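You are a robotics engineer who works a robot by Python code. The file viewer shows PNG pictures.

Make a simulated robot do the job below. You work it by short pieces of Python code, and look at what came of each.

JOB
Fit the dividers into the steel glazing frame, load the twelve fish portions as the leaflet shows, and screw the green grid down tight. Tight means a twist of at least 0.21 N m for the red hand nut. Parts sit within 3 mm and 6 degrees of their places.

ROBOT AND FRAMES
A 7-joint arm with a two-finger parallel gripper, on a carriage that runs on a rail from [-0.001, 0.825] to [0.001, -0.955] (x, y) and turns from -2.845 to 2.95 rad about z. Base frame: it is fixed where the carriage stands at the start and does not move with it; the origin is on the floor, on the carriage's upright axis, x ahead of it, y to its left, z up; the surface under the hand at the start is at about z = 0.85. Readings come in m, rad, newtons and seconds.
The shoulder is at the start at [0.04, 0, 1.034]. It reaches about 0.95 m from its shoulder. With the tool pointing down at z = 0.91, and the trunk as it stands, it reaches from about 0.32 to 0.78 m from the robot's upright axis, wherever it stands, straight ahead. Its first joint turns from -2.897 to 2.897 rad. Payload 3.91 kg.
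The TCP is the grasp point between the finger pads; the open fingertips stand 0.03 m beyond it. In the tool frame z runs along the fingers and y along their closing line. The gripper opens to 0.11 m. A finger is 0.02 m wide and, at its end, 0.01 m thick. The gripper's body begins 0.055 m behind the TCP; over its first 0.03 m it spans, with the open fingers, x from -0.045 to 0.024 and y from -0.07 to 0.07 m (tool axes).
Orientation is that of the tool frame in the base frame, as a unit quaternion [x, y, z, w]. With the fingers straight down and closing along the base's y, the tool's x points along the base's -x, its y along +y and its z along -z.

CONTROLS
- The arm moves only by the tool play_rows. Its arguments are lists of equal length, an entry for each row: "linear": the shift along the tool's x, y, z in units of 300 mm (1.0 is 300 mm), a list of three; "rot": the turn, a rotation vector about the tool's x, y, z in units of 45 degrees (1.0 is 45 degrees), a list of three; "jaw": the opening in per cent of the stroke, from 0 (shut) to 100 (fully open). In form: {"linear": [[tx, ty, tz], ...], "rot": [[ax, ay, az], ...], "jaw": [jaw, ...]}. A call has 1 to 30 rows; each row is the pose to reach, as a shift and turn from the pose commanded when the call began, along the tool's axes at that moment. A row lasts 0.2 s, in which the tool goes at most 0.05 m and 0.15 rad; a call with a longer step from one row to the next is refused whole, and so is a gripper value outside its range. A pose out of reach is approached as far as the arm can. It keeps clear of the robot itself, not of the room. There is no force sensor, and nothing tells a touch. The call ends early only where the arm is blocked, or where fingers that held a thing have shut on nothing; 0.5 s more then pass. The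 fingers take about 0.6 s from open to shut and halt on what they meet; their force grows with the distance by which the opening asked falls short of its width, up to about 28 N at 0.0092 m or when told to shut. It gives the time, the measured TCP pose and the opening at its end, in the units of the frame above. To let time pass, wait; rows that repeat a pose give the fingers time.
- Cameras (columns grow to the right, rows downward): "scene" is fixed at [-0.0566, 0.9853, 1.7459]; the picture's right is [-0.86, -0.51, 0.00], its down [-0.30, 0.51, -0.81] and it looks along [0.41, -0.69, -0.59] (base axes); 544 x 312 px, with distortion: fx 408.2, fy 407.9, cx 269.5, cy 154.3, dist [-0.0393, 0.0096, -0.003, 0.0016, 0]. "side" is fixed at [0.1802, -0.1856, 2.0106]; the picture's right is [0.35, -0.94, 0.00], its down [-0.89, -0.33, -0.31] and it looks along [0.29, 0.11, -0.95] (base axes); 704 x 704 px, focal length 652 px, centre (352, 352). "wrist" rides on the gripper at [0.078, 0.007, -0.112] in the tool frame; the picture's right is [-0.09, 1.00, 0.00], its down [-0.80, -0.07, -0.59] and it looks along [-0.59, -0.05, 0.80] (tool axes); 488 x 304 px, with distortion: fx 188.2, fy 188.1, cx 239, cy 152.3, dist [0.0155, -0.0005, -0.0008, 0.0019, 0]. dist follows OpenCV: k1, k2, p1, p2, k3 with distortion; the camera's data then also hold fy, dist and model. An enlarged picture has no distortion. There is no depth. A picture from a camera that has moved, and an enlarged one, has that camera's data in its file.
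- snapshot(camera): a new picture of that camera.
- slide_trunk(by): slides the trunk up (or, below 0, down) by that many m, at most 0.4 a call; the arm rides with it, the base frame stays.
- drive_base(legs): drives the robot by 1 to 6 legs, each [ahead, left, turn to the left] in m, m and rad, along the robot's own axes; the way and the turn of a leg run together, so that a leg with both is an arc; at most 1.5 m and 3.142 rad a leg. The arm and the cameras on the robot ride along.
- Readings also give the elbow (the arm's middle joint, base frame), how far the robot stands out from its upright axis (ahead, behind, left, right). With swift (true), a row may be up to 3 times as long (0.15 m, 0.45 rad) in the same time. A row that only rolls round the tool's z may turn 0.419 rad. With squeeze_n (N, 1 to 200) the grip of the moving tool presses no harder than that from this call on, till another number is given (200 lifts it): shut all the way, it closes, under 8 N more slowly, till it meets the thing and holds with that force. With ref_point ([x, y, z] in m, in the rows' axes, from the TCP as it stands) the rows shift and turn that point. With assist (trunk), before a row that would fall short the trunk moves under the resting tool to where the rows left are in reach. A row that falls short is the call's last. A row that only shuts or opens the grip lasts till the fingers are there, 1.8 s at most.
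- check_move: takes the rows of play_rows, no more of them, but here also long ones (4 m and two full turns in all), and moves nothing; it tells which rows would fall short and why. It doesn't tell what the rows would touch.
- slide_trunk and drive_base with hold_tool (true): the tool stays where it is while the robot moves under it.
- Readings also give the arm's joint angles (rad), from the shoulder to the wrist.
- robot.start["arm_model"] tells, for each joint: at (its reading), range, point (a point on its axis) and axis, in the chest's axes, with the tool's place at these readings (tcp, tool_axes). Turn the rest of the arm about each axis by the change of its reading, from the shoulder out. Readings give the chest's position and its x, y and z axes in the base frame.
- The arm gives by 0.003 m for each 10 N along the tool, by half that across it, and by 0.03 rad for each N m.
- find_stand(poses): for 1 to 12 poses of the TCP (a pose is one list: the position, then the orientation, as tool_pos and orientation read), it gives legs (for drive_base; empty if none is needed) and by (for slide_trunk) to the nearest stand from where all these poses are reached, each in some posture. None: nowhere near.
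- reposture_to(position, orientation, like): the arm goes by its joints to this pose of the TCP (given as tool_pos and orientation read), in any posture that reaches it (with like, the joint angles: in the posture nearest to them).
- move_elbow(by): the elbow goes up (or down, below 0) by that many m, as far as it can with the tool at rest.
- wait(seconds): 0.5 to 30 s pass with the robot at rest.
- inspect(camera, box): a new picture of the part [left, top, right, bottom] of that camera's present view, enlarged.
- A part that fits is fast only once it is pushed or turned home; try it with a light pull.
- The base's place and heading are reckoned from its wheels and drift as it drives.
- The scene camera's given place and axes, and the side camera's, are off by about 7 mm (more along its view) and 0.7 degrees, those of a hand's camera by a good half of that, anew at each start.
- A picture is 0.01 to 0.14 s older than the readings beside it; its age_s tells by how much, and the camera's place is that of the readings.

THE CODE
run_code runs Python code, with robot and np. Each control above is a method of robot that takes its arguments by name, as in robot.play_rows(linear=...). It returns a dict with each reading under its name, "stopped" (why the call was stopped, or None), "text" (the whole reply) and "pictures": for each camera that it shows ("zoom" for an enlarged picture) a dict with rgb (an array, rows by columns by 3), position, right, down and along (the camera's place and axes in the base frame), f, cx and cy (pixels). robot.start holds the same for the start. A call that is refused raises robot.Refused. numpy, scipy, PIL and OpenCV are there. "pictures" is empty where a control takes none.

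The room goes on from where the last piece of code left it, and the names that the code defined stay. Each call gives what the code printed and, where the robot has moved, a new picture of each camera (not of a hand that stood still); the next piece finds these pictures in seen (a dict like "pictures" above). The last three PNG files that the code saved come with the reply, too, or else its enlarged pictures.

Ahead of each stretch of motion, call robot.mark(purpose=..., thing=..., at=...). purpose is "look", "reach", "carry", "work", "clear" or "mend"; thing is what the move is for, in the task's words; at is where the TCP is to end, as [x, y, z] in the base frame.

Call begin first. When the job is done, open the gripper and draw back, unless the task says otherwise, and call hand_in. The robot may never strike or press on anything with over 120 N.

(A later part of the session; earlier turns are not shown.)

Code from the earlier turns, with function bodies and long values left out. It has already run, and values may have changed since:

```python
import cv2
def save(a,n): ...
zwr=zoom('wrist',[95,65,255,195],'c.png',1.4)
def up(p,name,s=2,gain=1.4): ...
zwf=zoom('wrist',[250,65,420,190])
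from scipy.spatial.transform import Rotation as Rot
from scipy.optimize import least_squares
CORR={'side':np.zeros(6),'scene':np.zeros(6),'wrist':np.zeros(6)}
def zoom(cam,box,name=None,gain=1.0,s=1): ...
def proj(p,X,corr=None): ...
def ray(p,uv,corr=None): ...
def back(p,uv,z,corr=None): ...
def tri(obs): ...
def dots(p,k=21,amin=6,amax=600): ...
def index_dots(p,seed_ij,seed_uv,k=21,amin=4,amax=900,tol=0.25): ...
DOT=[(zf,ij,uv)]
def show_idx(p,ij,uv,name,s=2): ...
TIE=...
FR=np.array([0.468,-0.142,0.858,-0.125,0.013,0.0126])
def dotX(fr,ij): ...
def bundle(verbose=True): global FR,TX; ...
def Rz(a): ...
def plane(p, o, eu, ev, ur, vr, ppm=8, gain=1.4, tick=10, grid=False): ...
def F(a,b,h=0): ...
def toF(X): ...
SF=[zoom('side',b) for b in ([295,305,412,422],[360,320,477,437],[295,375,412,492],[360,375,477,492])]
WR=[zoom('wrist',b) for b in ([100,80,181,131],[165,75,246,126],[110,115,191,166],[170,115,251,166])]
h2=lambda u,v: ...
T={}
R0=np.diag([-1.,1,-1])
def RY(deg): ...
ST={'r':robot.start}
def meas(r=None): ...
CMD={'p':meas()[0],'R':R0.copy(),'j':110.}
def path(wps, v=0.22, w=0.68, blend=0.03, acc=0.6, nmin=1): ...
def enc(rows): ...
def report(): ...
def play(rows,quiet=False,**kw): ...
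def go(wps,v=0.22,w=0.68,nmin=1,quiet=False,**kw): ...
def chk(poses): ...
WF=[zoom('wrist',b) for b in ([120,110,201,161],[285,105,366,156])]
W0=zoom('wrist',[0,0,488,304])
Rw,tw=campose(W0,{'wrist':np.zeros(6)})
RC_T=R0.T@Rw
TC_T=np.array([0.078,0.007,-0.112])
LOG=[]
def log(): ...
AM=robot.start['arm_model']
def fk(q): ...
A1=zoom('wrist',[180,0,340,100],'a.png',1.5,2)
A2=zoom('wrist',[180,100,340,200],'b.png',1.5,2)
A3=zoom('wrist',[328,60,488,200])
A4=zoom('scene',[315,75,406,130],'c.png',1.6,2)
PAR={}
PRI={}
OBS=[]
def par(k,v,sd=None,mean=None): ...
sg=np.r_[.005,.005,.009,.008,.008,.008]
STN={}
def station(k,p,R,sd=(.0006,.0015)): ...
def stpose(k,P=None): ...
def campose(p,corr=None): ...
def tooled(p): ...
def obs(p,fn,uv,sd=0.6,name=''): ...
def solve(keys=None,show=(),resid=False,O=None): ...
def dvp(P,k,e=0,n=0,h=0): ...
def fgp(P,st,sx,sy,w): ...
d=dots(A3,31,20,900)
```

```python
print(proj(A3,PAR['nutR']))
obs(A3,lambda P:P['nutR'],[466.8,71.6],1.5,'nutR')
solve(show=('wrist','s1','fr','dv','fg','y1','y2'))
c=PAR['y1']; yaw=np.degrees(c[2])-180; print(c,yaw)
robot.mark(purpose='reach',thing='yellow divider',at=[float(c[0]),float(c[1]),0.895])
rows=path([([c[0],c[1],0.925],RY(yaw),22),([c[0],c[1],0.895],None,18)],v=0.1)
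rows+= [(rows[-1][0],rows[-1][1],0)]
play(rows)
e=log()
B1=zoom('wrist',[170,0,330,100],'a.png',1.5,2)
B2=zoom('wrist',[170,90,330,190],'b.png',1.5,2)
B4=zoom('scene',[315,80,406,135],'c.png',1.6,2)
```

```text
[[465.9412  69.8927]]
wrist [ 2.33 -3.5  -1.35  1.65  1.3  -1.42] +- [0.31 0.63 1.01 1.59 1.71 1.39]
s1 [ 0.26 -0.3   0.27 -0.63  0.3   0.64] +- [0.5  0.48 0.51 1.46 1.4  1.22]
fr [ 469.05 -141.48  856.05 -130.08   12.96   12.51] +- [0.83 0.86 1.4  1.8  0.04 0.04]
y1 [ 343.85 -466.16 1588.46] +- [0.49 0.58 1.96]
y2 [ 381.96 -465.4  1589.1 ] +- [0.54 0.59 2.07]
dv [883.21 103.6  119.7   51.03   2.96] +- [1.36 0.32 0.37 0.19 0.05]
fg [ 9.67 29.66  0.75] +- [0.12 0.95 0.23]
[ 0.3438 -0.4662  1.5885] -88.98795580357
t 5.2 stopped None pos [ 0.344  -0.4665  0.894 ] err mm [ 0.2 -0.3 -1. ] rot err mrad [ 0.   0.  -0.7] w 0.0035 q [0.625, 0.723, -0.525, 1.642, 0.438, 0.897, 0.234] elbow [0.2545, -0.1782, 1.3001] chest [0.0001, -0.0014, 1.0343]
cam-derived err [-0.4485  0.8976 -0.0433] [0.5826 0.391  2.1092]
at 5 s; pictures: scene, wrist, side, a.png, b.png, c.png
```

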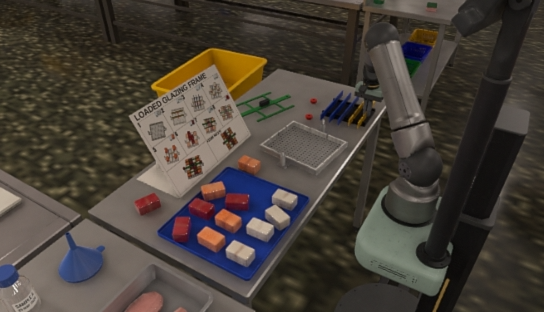

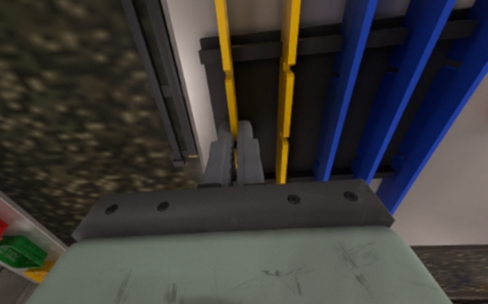

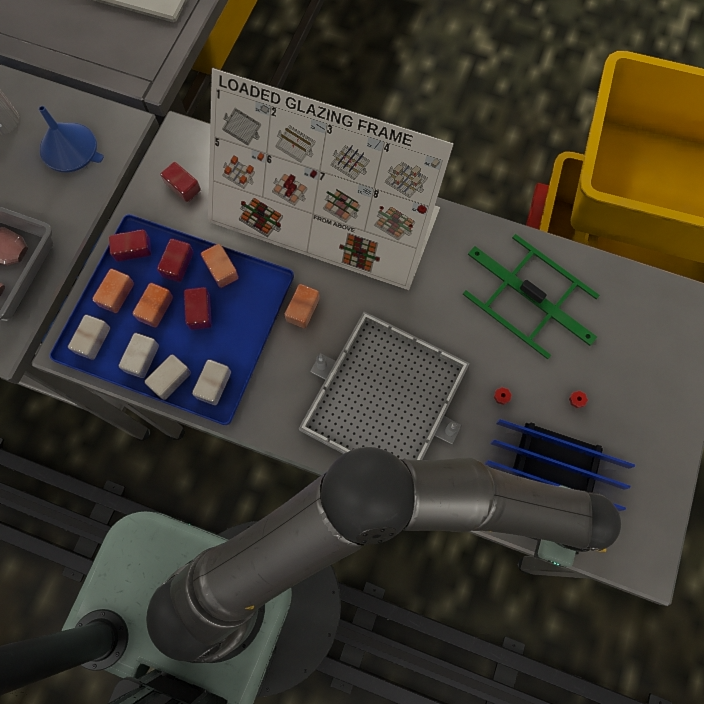

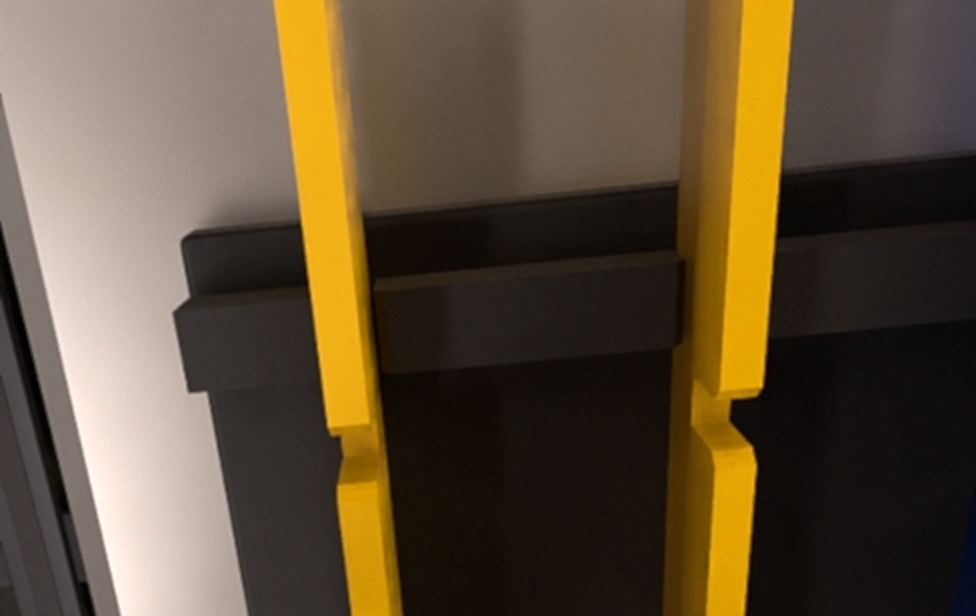

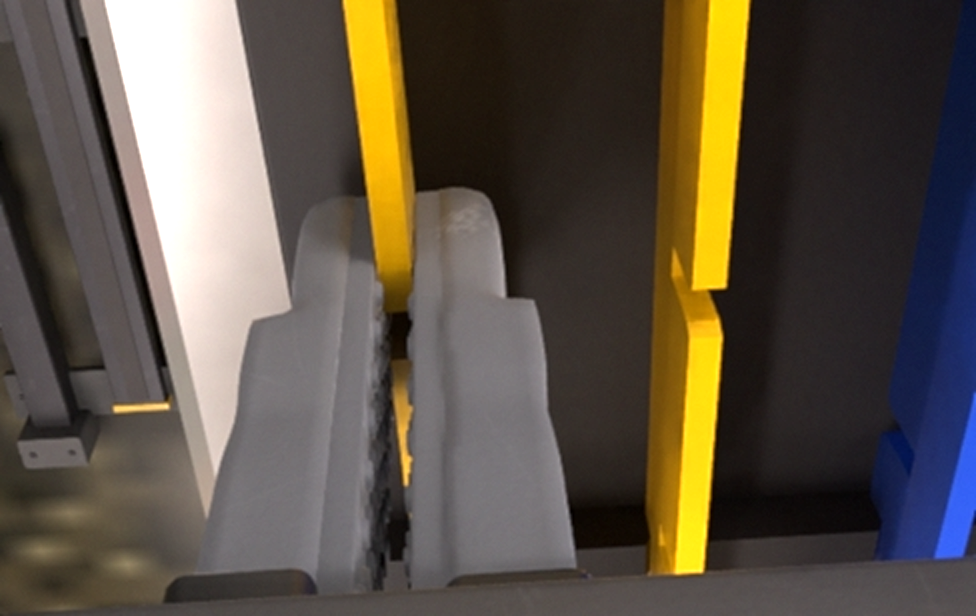

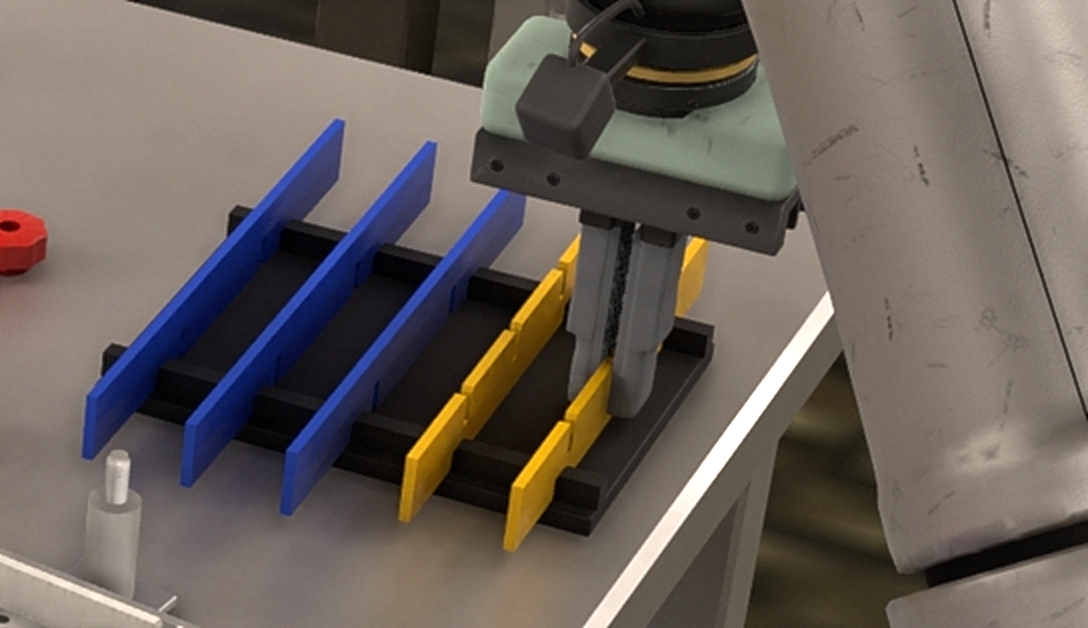

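```python
def addst(k,*pics):
    e=LOG[-1]; p=0.6*e['cmd'][0]+0.2*e['meas'][0]+0.2*e['cam'][0]
    R=Rot.from_matrix(np.array([e['cmd'][1],e['meas'][1],e['cam'][1]])).mean([.6,.2,.2]).as_matrix()
    station(k,p,R)
    for q in pics+(e['w'],): q['st']=k
addst('s2',B1,B2)
for p,k,n,h,u,v in [(B1,'y2',1,1,742,389),(B1,'y2',1,-1,734,464),(B2,'y2',0,1,710,288),(B2,'y2',0,-1,706,336)]:
    obs(p,lambda P,k=k,n=n,h=h:dvp(P,k,0,n,h),h2(u,v),1.0,'notch')
for p,u,v in [(B1,306,0),(B1,347,427),(B1,359,483),(B2,393,312)]: print(back(tooled(p),h2(u,v),0.012)*1e3)
def F(a,b,h=0): fr=PAR['fr']; return fr[:3]+Rz(fr[3])@np.array([a,b,h])*1e-3
def toF(X): fr=PAR['fr']; return (np.array(X)-fr[:3])@Rz(fr[3])*1e3
def fyaw(): return np.degrees(PAR['fr'][3])
def at(p,z): return np.array([p[0],p[1],z])
def mark(pu,th,p): robot.mark(purpose=pu,thing=th,at=[round(float(v),4) for v in p])
tg=F(-39.5,0); p0=CMD['p'].copy()
mark('carry','yellow divider',at(tg,0.894))
go([(at(p0,0.92),None,0,0.08),(at(p0,0.975),None,0),(at(tg,0.975),RY(fyaw()-90),0),(at(tg,0.917),None,0,0.12)])
e=log()
C1=zoom('wrist',[90,0,400,193],'a.png',1.2,2)
C4=zoom('scene',[258,120,349,173],'b.png',1.3,2)
C5=zoom('side',[290,305,475,490],'c.png',1.4)
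```

```text
[[87.2987  0.4659 12.    ]]
[[53.8367 -0.3109 12.    ]]
[[48.3339  0.2431 12.    ]]
[[ 2.2865 -0.9278 12.    ]]
t 8.6 stopped None pos [ 0.4287 -0.1376  0.9159] err mm [-1.2 -1.2 -1.1] rot err mrad [-1.5 -1.3 -1.6] w 0.0035 q [-0.113, 0.379, -0.522, 2.14, 0.291, 0.689, 1.096] elbow [0.2134, -0.0012, 1.3765] chest [0.0001, -0.0015, 1.0343]
cam-derived err [-0.6776 -1.2197 -1.4593] [-2.0974 -1.1698  0.4809]
at 9 s; pictures: scene, wrist, side, a.png, b.png, c.png
```

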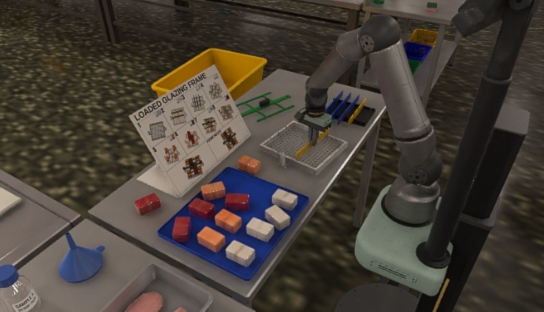

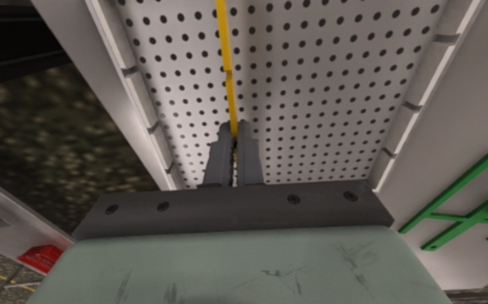

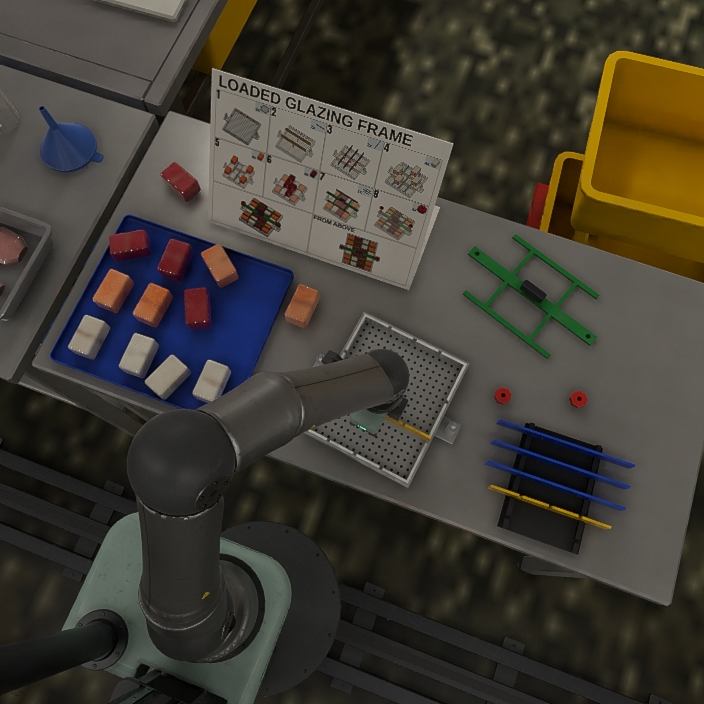

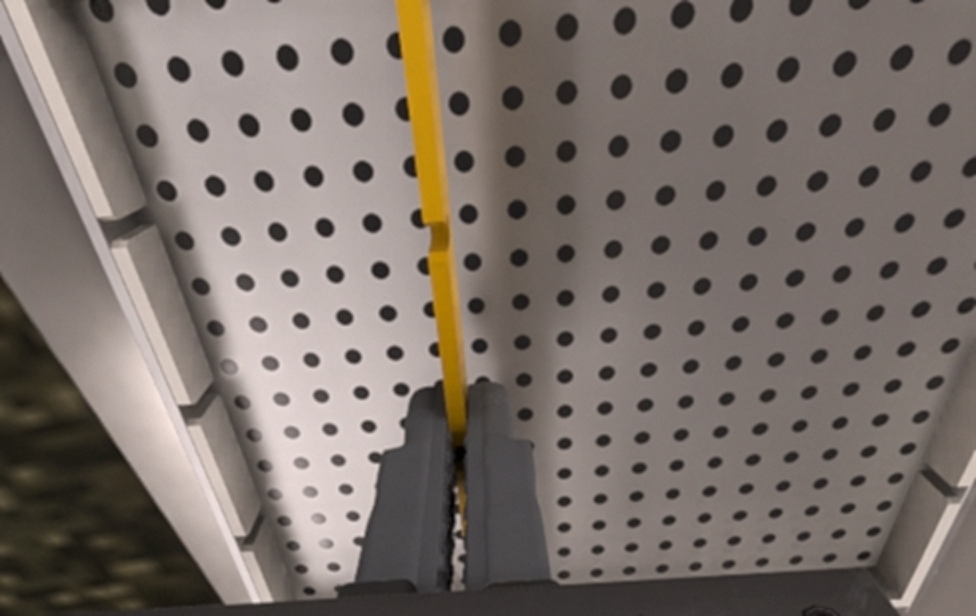

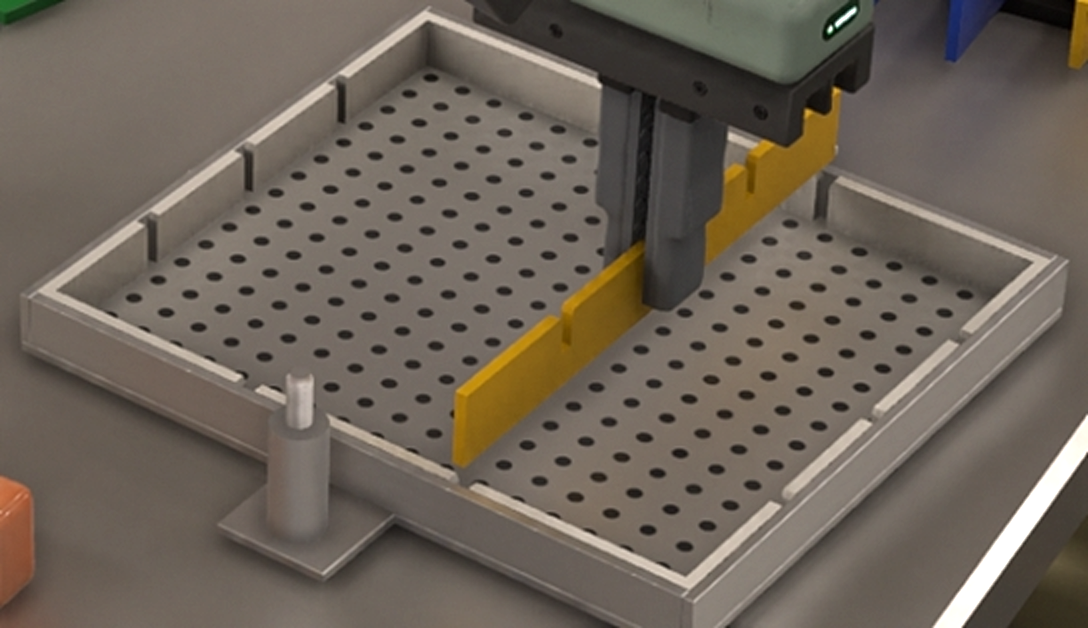

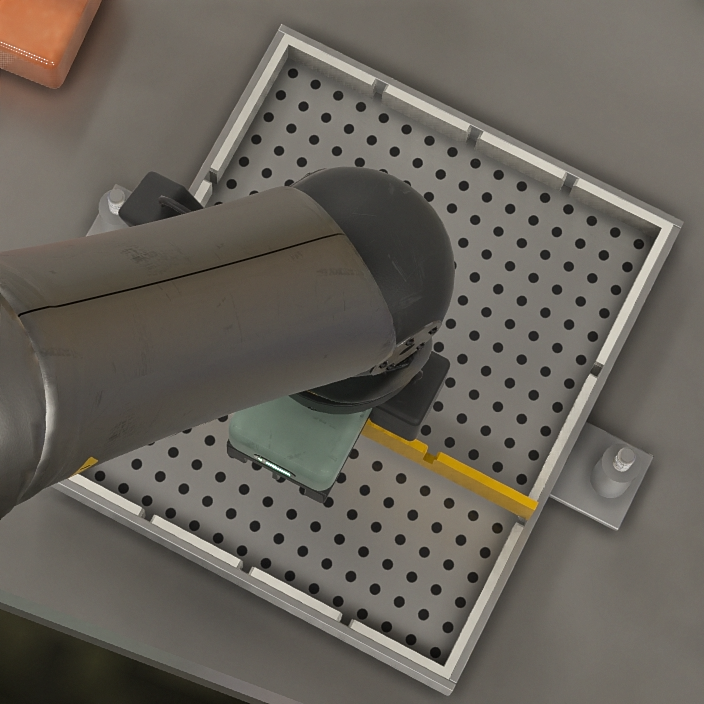

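```python
def auto_dots(p,k=31,tol=0.3,amin=8,amax=2500):
    d=dots(p,k,amin,amax); fr=PAR['fr']
    X=toF(back(p,d[:,:2],fr[2])); ij=np.c_[X[:,0]/fr[4]/1e3+8.5,X[:,1]/fr[5]/1e3+7.5]
    e1=toF(back(p,d[:,:2]+[1,0],fr[2]))-X; e2=toF(back(p,d[:,:2]+[0,1],fr[2]))-X
    ar=d[:,2]*np.abs(e1[:,0]*e2[:,1]-e1[:,1]*e2[:,0])
    r=np.round(ij); ok=(np.linalg.norm(ij-r,axis=1)<tol)&(r[:,0]>=0)&(r[:,0]<=17)&(r[:,1]>=0)&(r[:,1]<=15)&(ar>19)&(ar<29)
    H,m=cv2.findHomography(r[ok],d[ok,:2],cv2.RANSAC,0.25); m=m.ravel()>0
    return r[ok][m],d[ok,:2][m]
def add_dots(p,step=2,**kw):
    ij,uv=auto_dots(p,**kw); print('dots',len(ij)); obs(p,lambda P,ij=ij[::step]:dotX(P['fr'],ij),uv[::step],0.2,'dots')
addst('s3',C1); add_dots(C1)
solve(show=('wrist','s0','s1','s2','s3','fr','dv','fg','y2'))
C6=zoom('side',[370,380,487,497]); C2=zoom('wrist',[170,0,330,100]); C3=zoom('wrist',[170,90,330,190]); C2['st']=C3['st']='s3'
ex,ey,ez=Rz(PAR['fr'][3]).T
t,R=stpose('s3'); print(toF(t), Rot.from_matrix(R@RY(fyaw()-90).T).as_rotvec()*1e3)
ht=toF(t)[2]-12
a=plane(C6,F(0,0,ht),-ey,ex,(40,115),(-25,-55),14,tick=5,grid=True)
b=plane(SF,F(0,0,17.6),-ey,ex,(40,115),(-25,-55),14,tick=5,grid=True)
save(np.vstack([a,b]),'a.png')
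save(plane(C4,F(-41.5,0,0),-ey,ez,(-115,115),(60,5),6,tick=10,grid=True),'b.png')
save(np.hstack([C2['rgb'][:,100:260],B1['rgb'][:,100:260],C3['rgb'][:,100:300],B2['rgb'][:,100:300]]).repeat(2,0).repeat(2,1),'c.png')
```

```text
dots 30
wrist [ 2.02 -3.57 -1.5   1.15  3.22 -2.19] +- [0.28 0.62 0.98 1.46 1.49 1.24]
s0 [-0.47  0.33  0.03 -0.42  1.1   0.04] +- [0.43 0.4  0.41 1.24 1.34 0.93]
s1 [ 0.16 -0.19  0.65 -0.58  0.4   0.88] +- [0.37 0.39 0.4  1.46 1.39 1.17]
fr [ 468.06 -141.35  856.98 -127.84   12.94   12.5 ] +- [0.48 0.52 1.15 1.4  0.02 0.02]
y2 [ 381.82 -465.01 1591.4 ] +- [0.37 0.48 1.74]
dv [884.08 103.44 119.53  50.93   3.06] +- [1.15 0.21 0.24 0.14 0.05]
fg [ 9.68 29.65  0.79] +- [0.12 0.95 0.22]
s2 [-0.36  0.24 -0.53  0.05  0.15 -0.03] +- [0.38 0.38 0.45 1.49 1.5  1.42]
s3 [ 0.69 -0.34 -0.09 -0.72 -0.92  0.06] +- [0.46 0.49 0.4  1.41 1.42 0.99]
[-38.0739  -0.7002  59.4119] [-1.4425 -1.4239 -2.3958]
at 9 s; pictures: a.png, b.png, c.png
```

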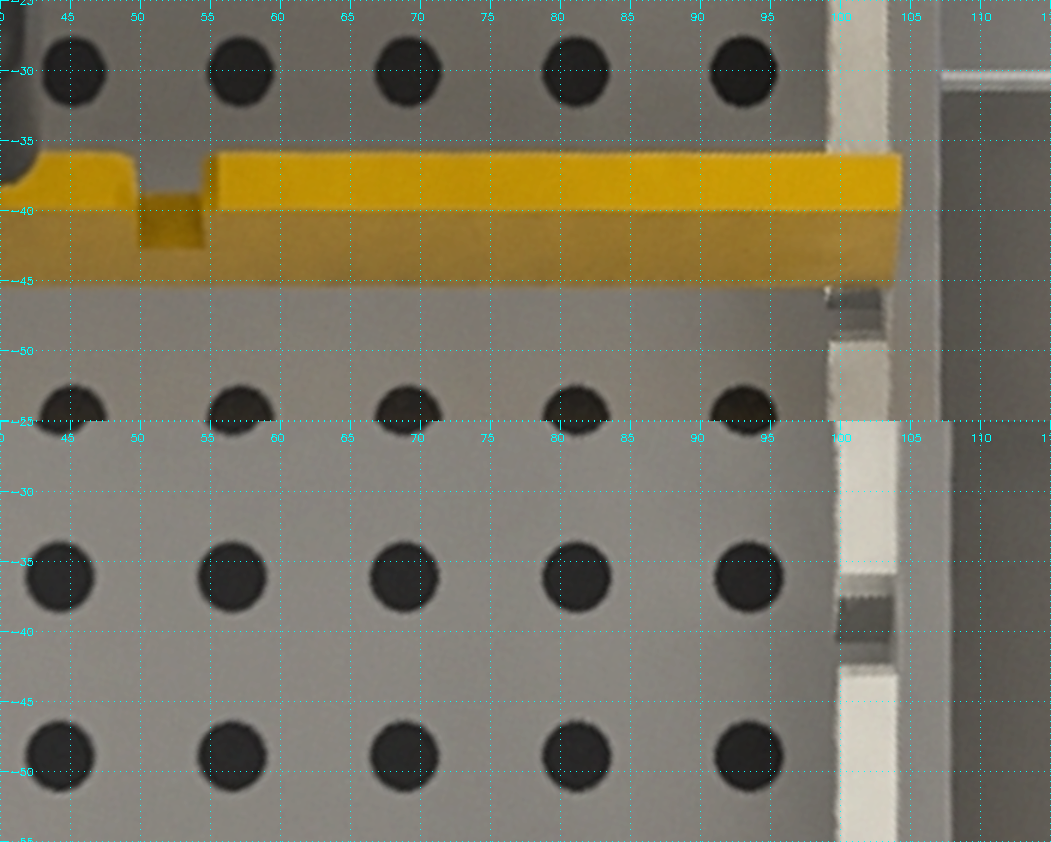

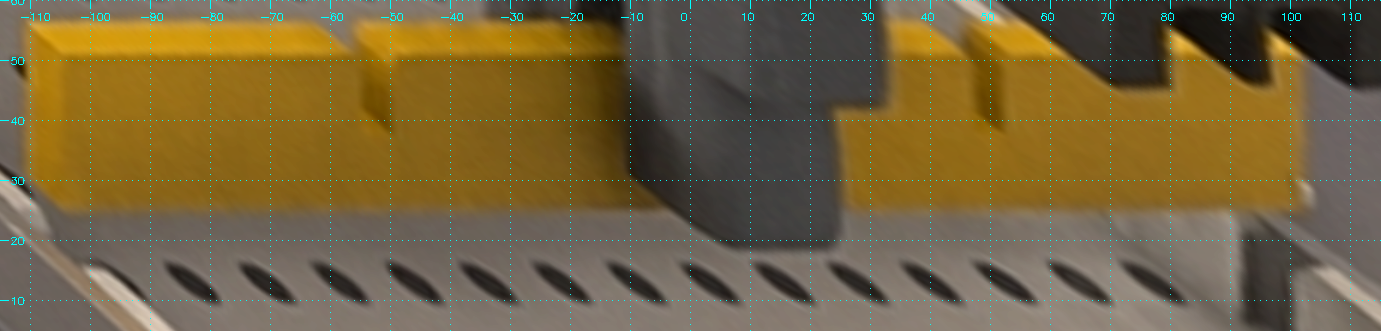

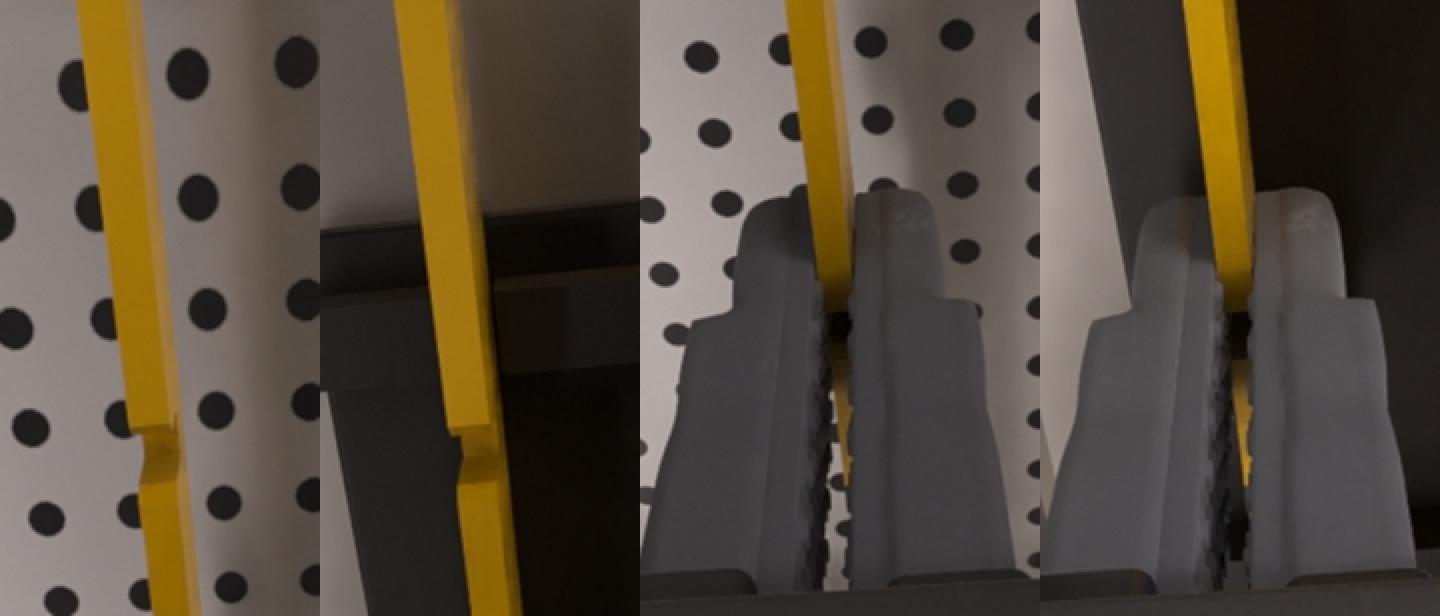

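```python
def dF(a,b,h=0): return Rz(PAR['fr'][3])@np.array([a,b,h])*1e-3
p=CMD['p']+dF(-1.15,0.85)
go([(at(p,0.915),None,0,0.02),(at(p,0.907),None,0,0.015)])
e=log()
def look_y(x0,ht):
    C6=zoom('side',[370,350,487,467]); C4=zoom('scene',[258,120,349,173],'c.png',1.3,2)
    save(plane(C6,F(0,0,ht),-ey,ex,(40,115),(x0+15,x0-15),14,tick=5,grid=True),'a.png')
    save(plane(C4,F(x0-2,0,0),-ey,ez,(-115,115),(60,-5),6,tick=10,grid=True),'b.png')
look_y(-39.5,39.4)
```

```text
t 10.1 stopped None pos [ 0.4288 -0.1364  0.9065] err mm [-0.1 -1.  -0.5] rot err mrad [-3.  -2.6  1.3] w 0.0035 q [-0.106, 0.391, -0.51, 2.154, 0.305, 0.661, 1.086] elbow [0.2165, 0.0004, 1.3743] chest [0.0002, -0.0014, 1.0343]
cam-derived err [-0.6307  0.3792 -0.3964] [-0.9517 -4.1414  2.8571]
at 10 s; pictures: scene, wrist, side, c.png, a.png, b.png
```

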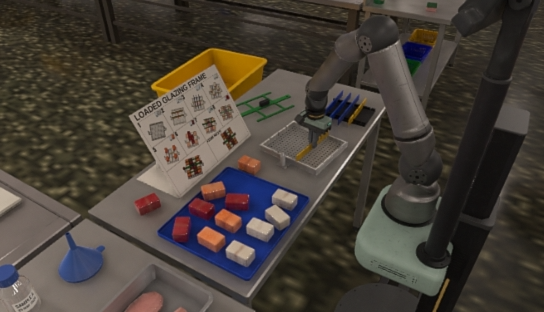

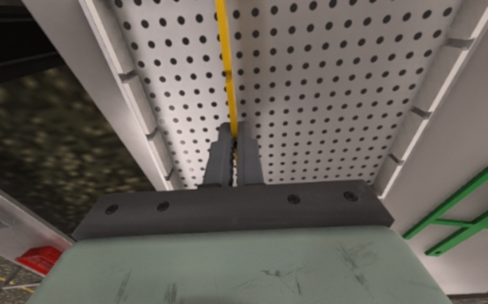

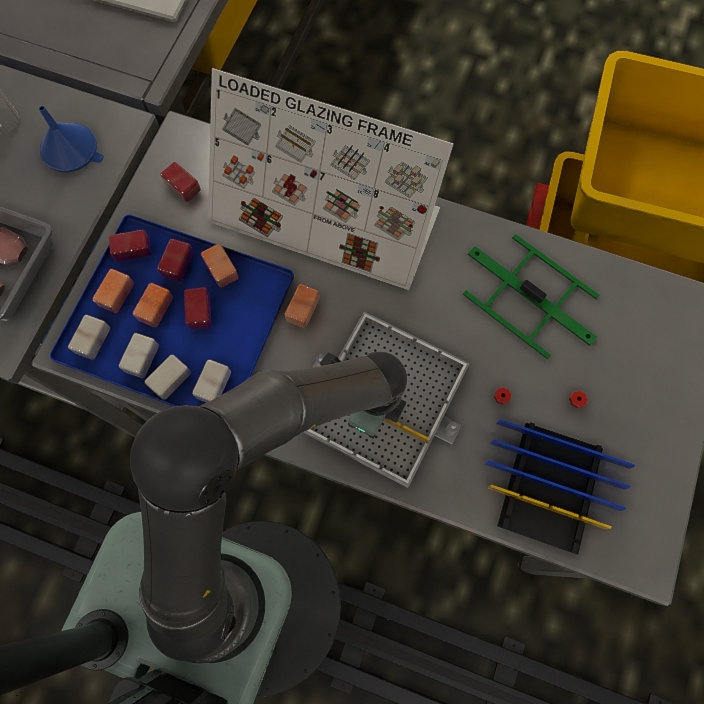

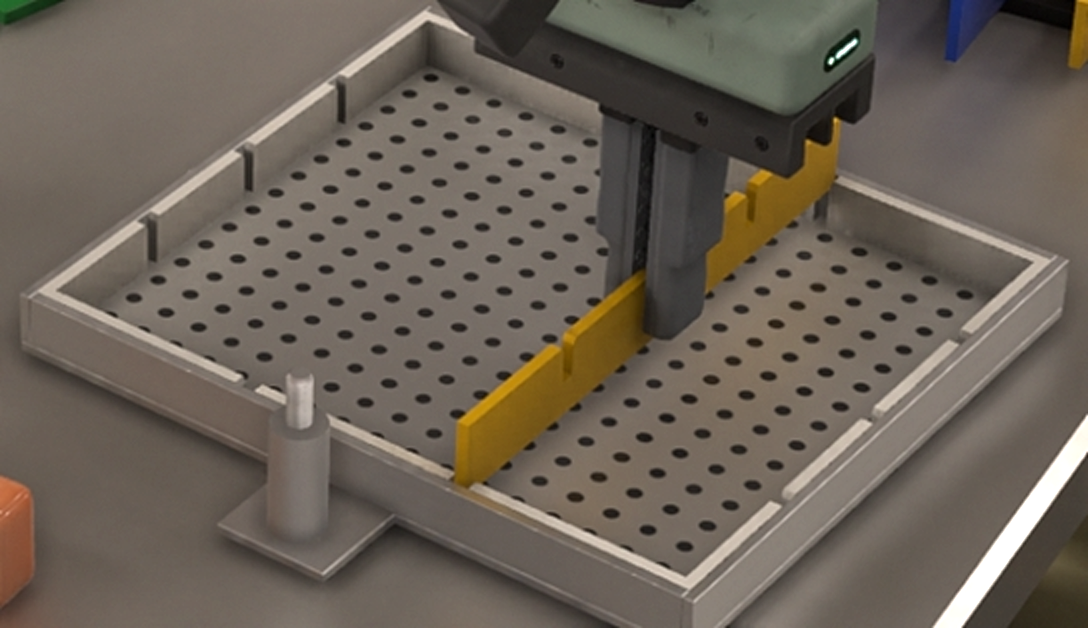

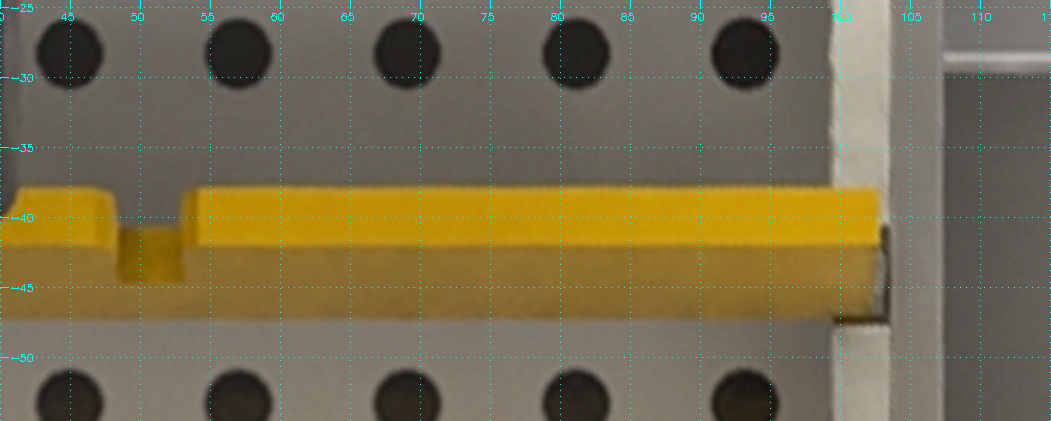

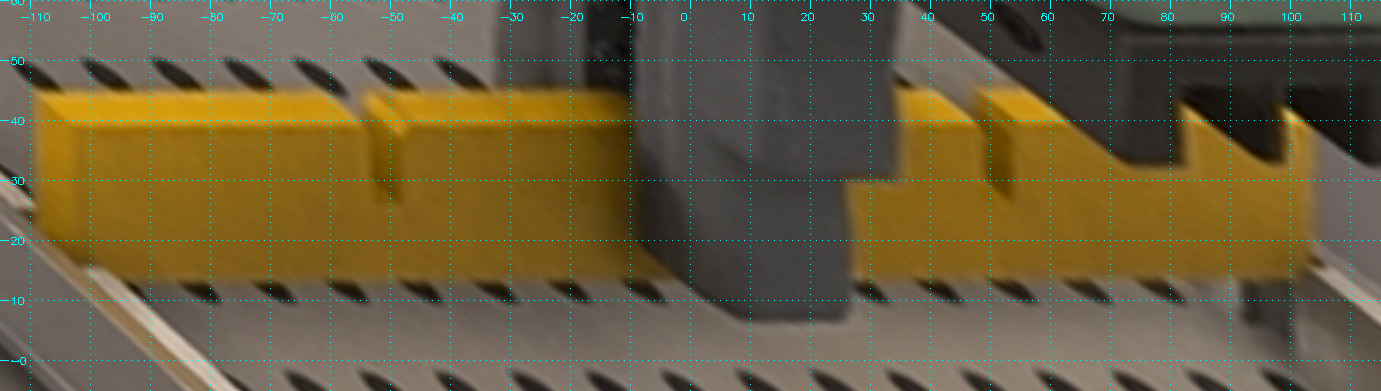

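```python
p=CMD['p']+dF(0.1,-0.3)
go([(at(p,0.8915),None,0,0.03)])
e=log()
look_y(-39.5,26)
```

```text
t 11.3 stopped None pos [ 0.4299 -0.1358  0.8927] err mm [ 1.  -0.1  1.2] rot err mrad [-1.5 -1.3 -1.6] w 0.0035 q [-0.087, 0.424, -0.49, 2.157, 0.335, 0.63, 1.061] elbow [0.2282, 0.001, 1.3692] chest [-0.0001, -0.0013, 1.0344]
cam-derived err [-0.0963 -0.5863  0.3956] [ 0.9335 -1.9637  2.0646]
at 11 s; pictures: scene, wrist, side, c.png, a.png, b.png
```

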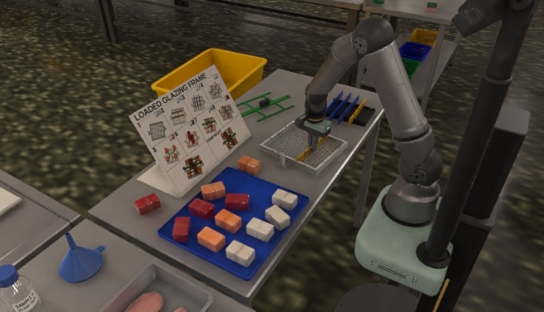

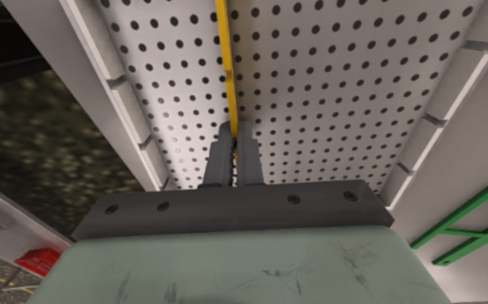

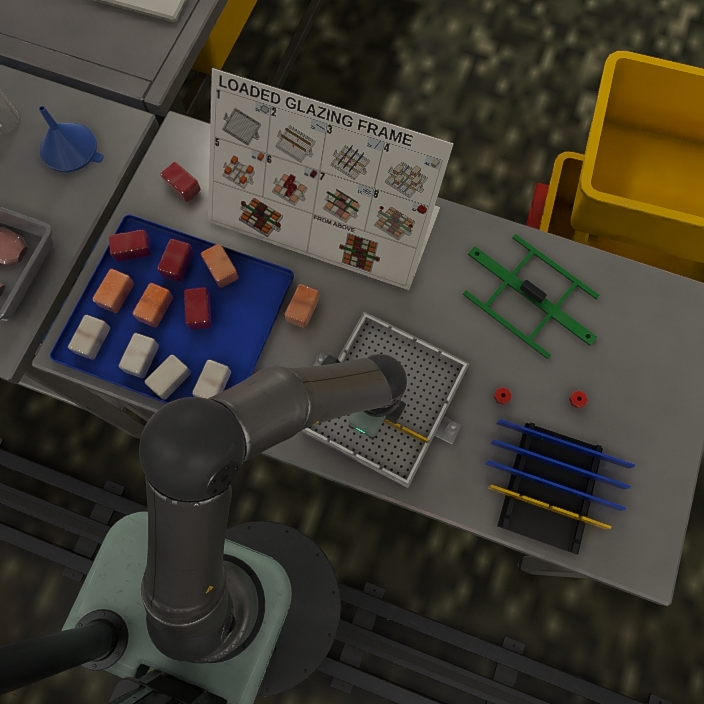

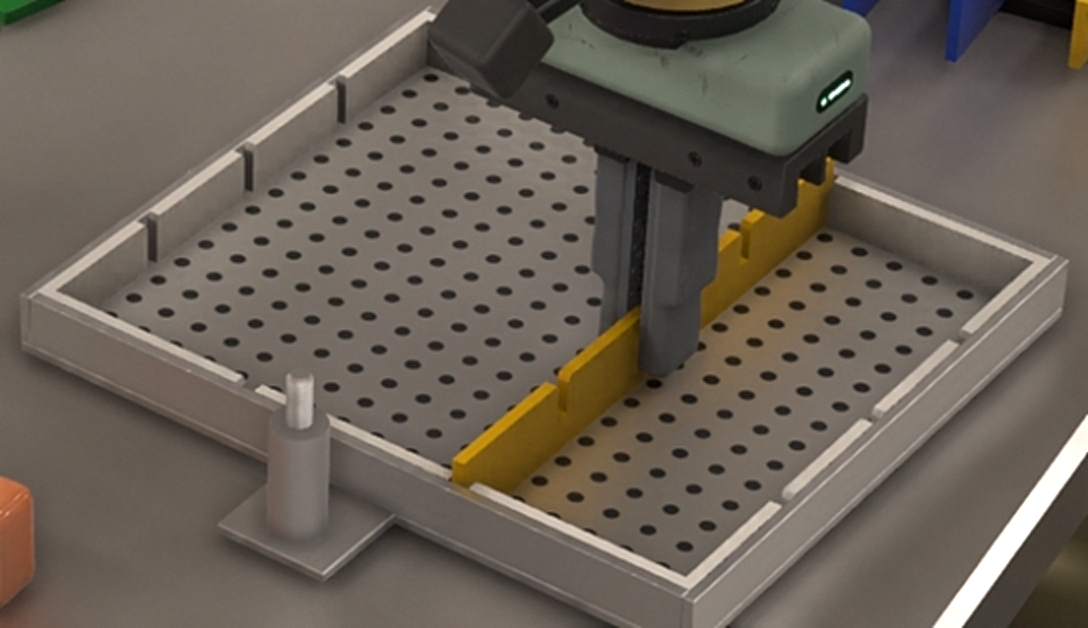

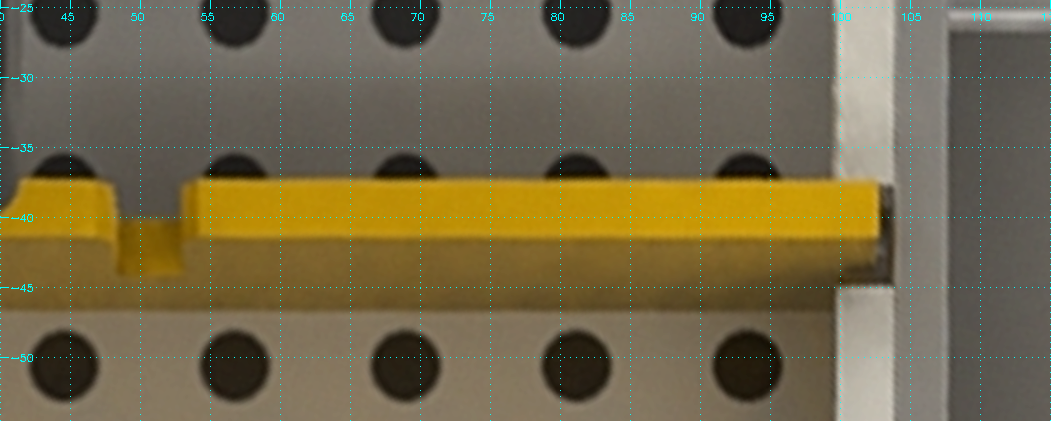

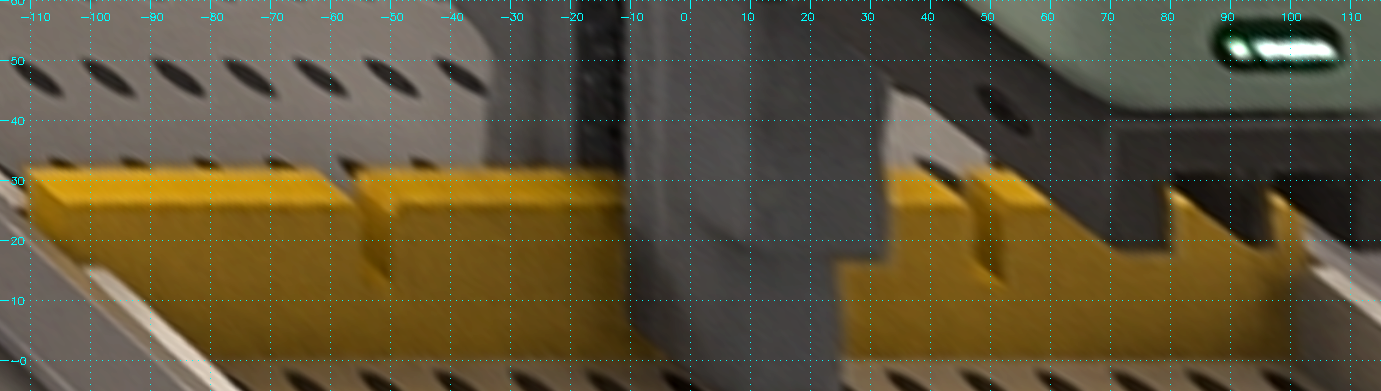

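```python
def hold(j): return [(CMD['p'].copy(),CMD['R'].copy(),j)]
def release_and_pick(k,name,prev):
    p0=CMD['p'].copy(); c=PAR[k]; yaw=np.degrees(c[2])-180
    mark('clear',prev,at(p0,0.97))
    play(hold(20),True)
    rows=path([(at(p0,0.925),None,20,0.12),(at(p0,0.97),None,22),(at(c,0.97),RY(yaw),22),(at(c,0.925),None,20),(at(c,0.895),None,18,0.08)])
    n=next(i for i,r in enumerate(rows) if r[0][2]>0.95)+1
    play(rows[:n],True)
    mark('reach',name,at(c,0.895))
    play(rows[n:]+[(rows[-1][0],rows[-1][1],0)])
    log()
    B1=zoom('wrist',[170,0,330,100]); B2=zoom('wrist',[170,90,330,190])
    save(np.clip(np.vstack([B1['rgb'],B2['rgb']]).repeat(2,0).repeat(2,1)*1.5,0,255).astype(np.uint8),'a.png')
    B4=zoom('scene',[305,80,396,135],'b.png',1.6,2)
    return B1,B2,B4
D1,D2,D4=release_and_pick('y2','second yellow divider','yellow divider')
```

```text
t 16.3 stopped None pos [ 0.3813 -0.467   0.8946] err mm [-0.5 -2.  -0.4] rot err mrad [ 5.7 -2.8  2. ] w 0.0034 q [0.599, 0.771, -0.513, 1.545, 0.44, 0.948, 0.3] elbow [0.2692, -0.1728, 1.2819] chest [0.0001, -0.0014, 1.0341]
cam-derived err [-0.7734 -1.8419  0.6313] [ 5.982  -0.6329 -0.4529]
at 16 s; pictures: scene, wrist, side, a.png, b.png
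```

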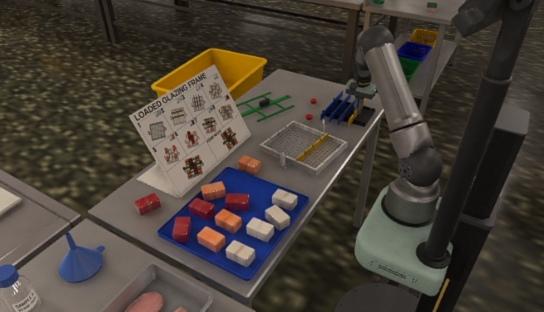

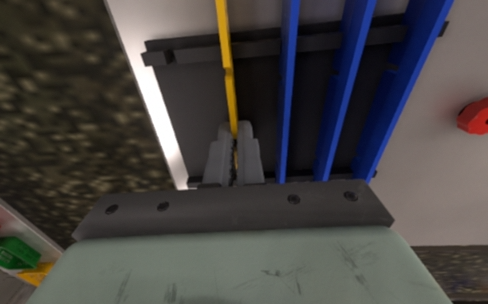

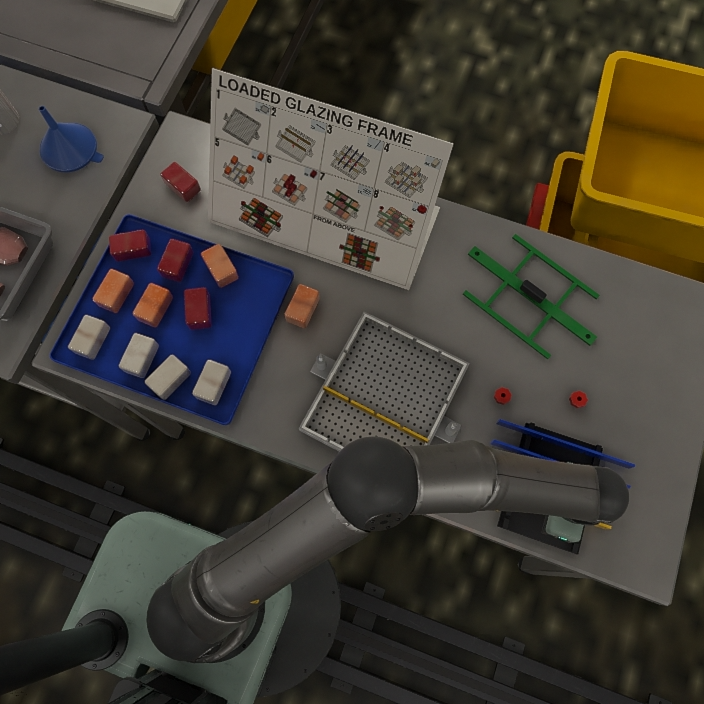

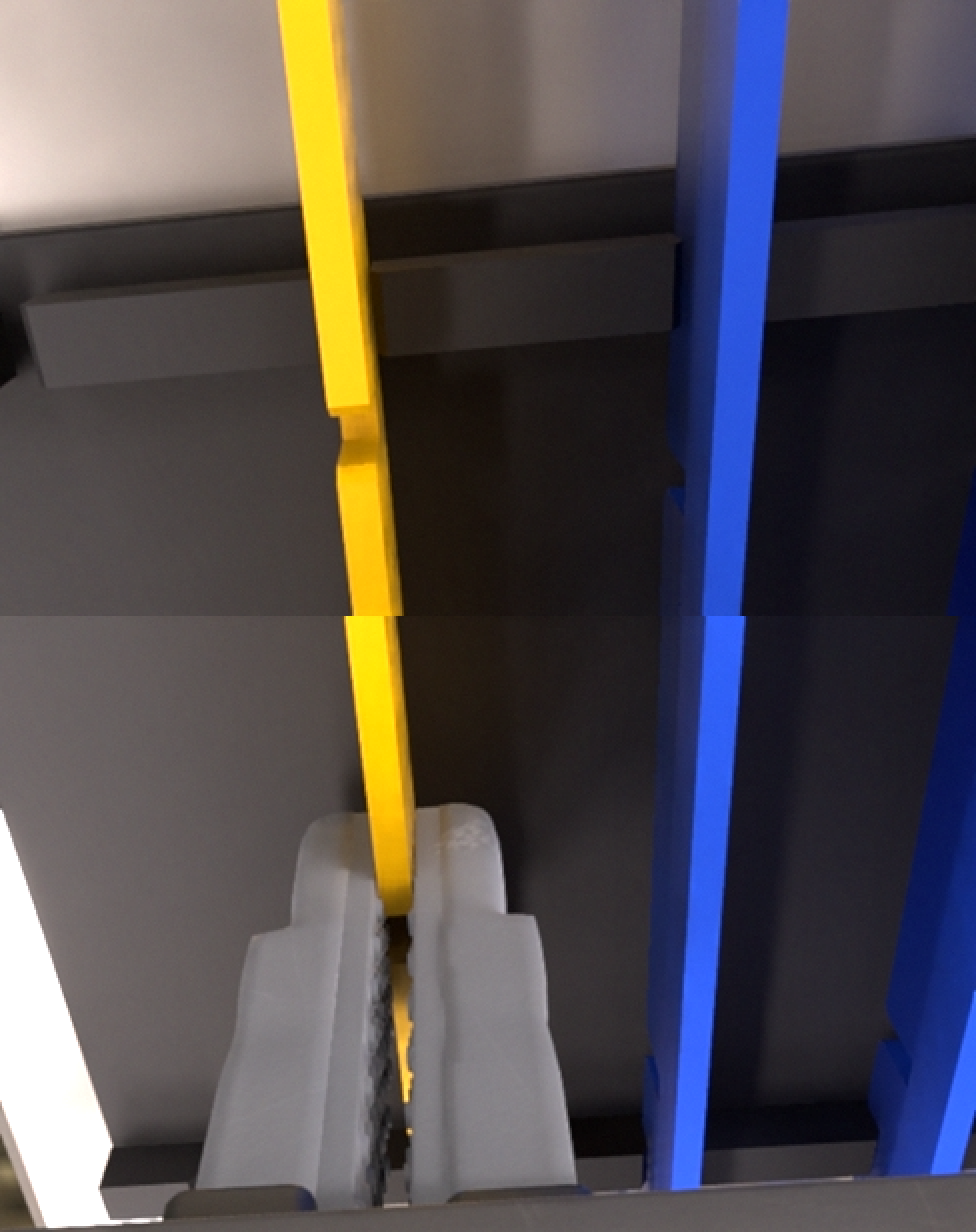

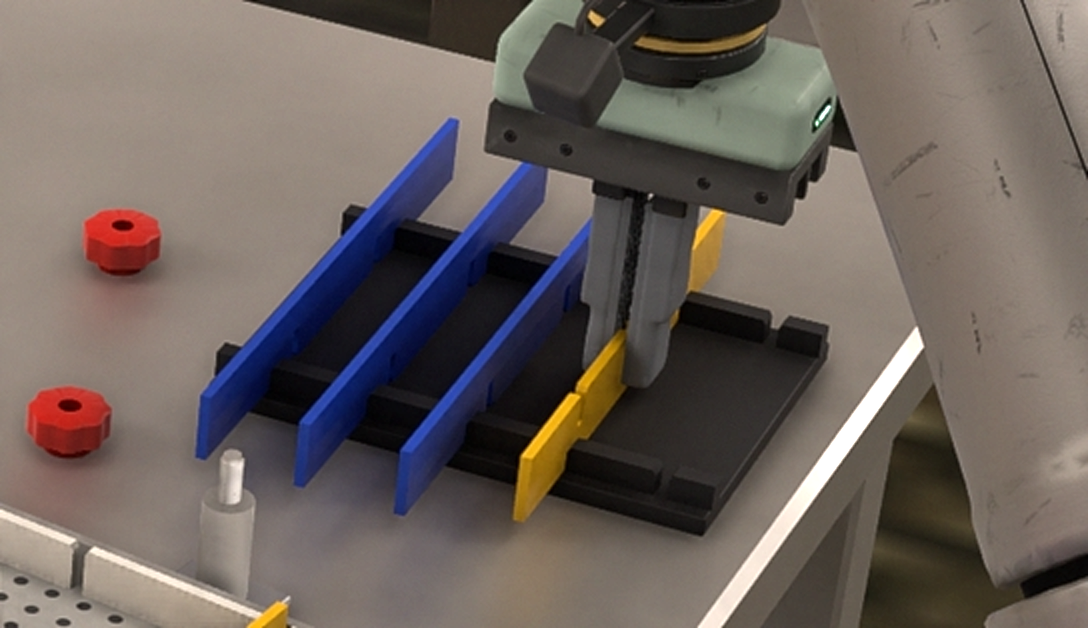

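```python
tg=F(39.5-0.5,-0.6); p0=CMD['p'].copy()
mark('carry','second yellow divider',at(tg,0.893))
go([(at(p0,0.92),None,0,0.08),(at(p0,0.975),None,0),(at(tg,0.975),RY(fyaw()-90),0),(at(tg,0.916),None,0,0.12)])
e=log()
C1=zoom('wrist',[90,0,400,193])
def pnp(p,k,**kw):
    addst(k,p); ij,uv=auto_dots(p,**kw); PRI[k]=(np.zeros(6),np.array([.005]*3+[.02]*3))
    solve([k],O=[(p,lambda P:dotX(P['fr'],ij),uv,0.2,'')]); t,R=stpose(k)
    print('pnp',len(ij),'res',np.abs(proj(p,dotX(PAR['fr'],ij))-uv).mean().round(2),'TCP in frame',toF(t),'minus cmd',(t-CMD['p'])*1e3,'rot vs cmd',Rot.from_matrix(R@CMD['R'].T).as_rotvec()*1e3)
    return t,R,ij,uv
t,R,ij,uv=pnp(C1,'s4')
look_y(39.5,48.5)
```

```text
t 20.0 stopped None pos [ 0.5075 -0.1465  0.9169] err mm [0.8 0.4 0.9] rot err mrad [ 2.8 -0.2  4.7] w 0.0034 q [-0.117, 0.545, -0.536, 1.885, 0.375, 0.815, 1.077] elbow [0.2647, 0.0065, 1.3443] chest [0.0001, -0.0014, 1.0345]
cam-derived err [-0.6041  0.6151 -0.6654] [ 3.0111 -2.1401  4.0188]
pnp 35 res 0.04 TCP in frame [38.4803  0.0032 59.4258] minus cmd [-0.4385  0.6645  0.4098] rot vs cmd [ 5.1925 -0.3313  4.5337]
at 20 s; pictures: scene, wrist, side, c.png, a.png, b.png
```

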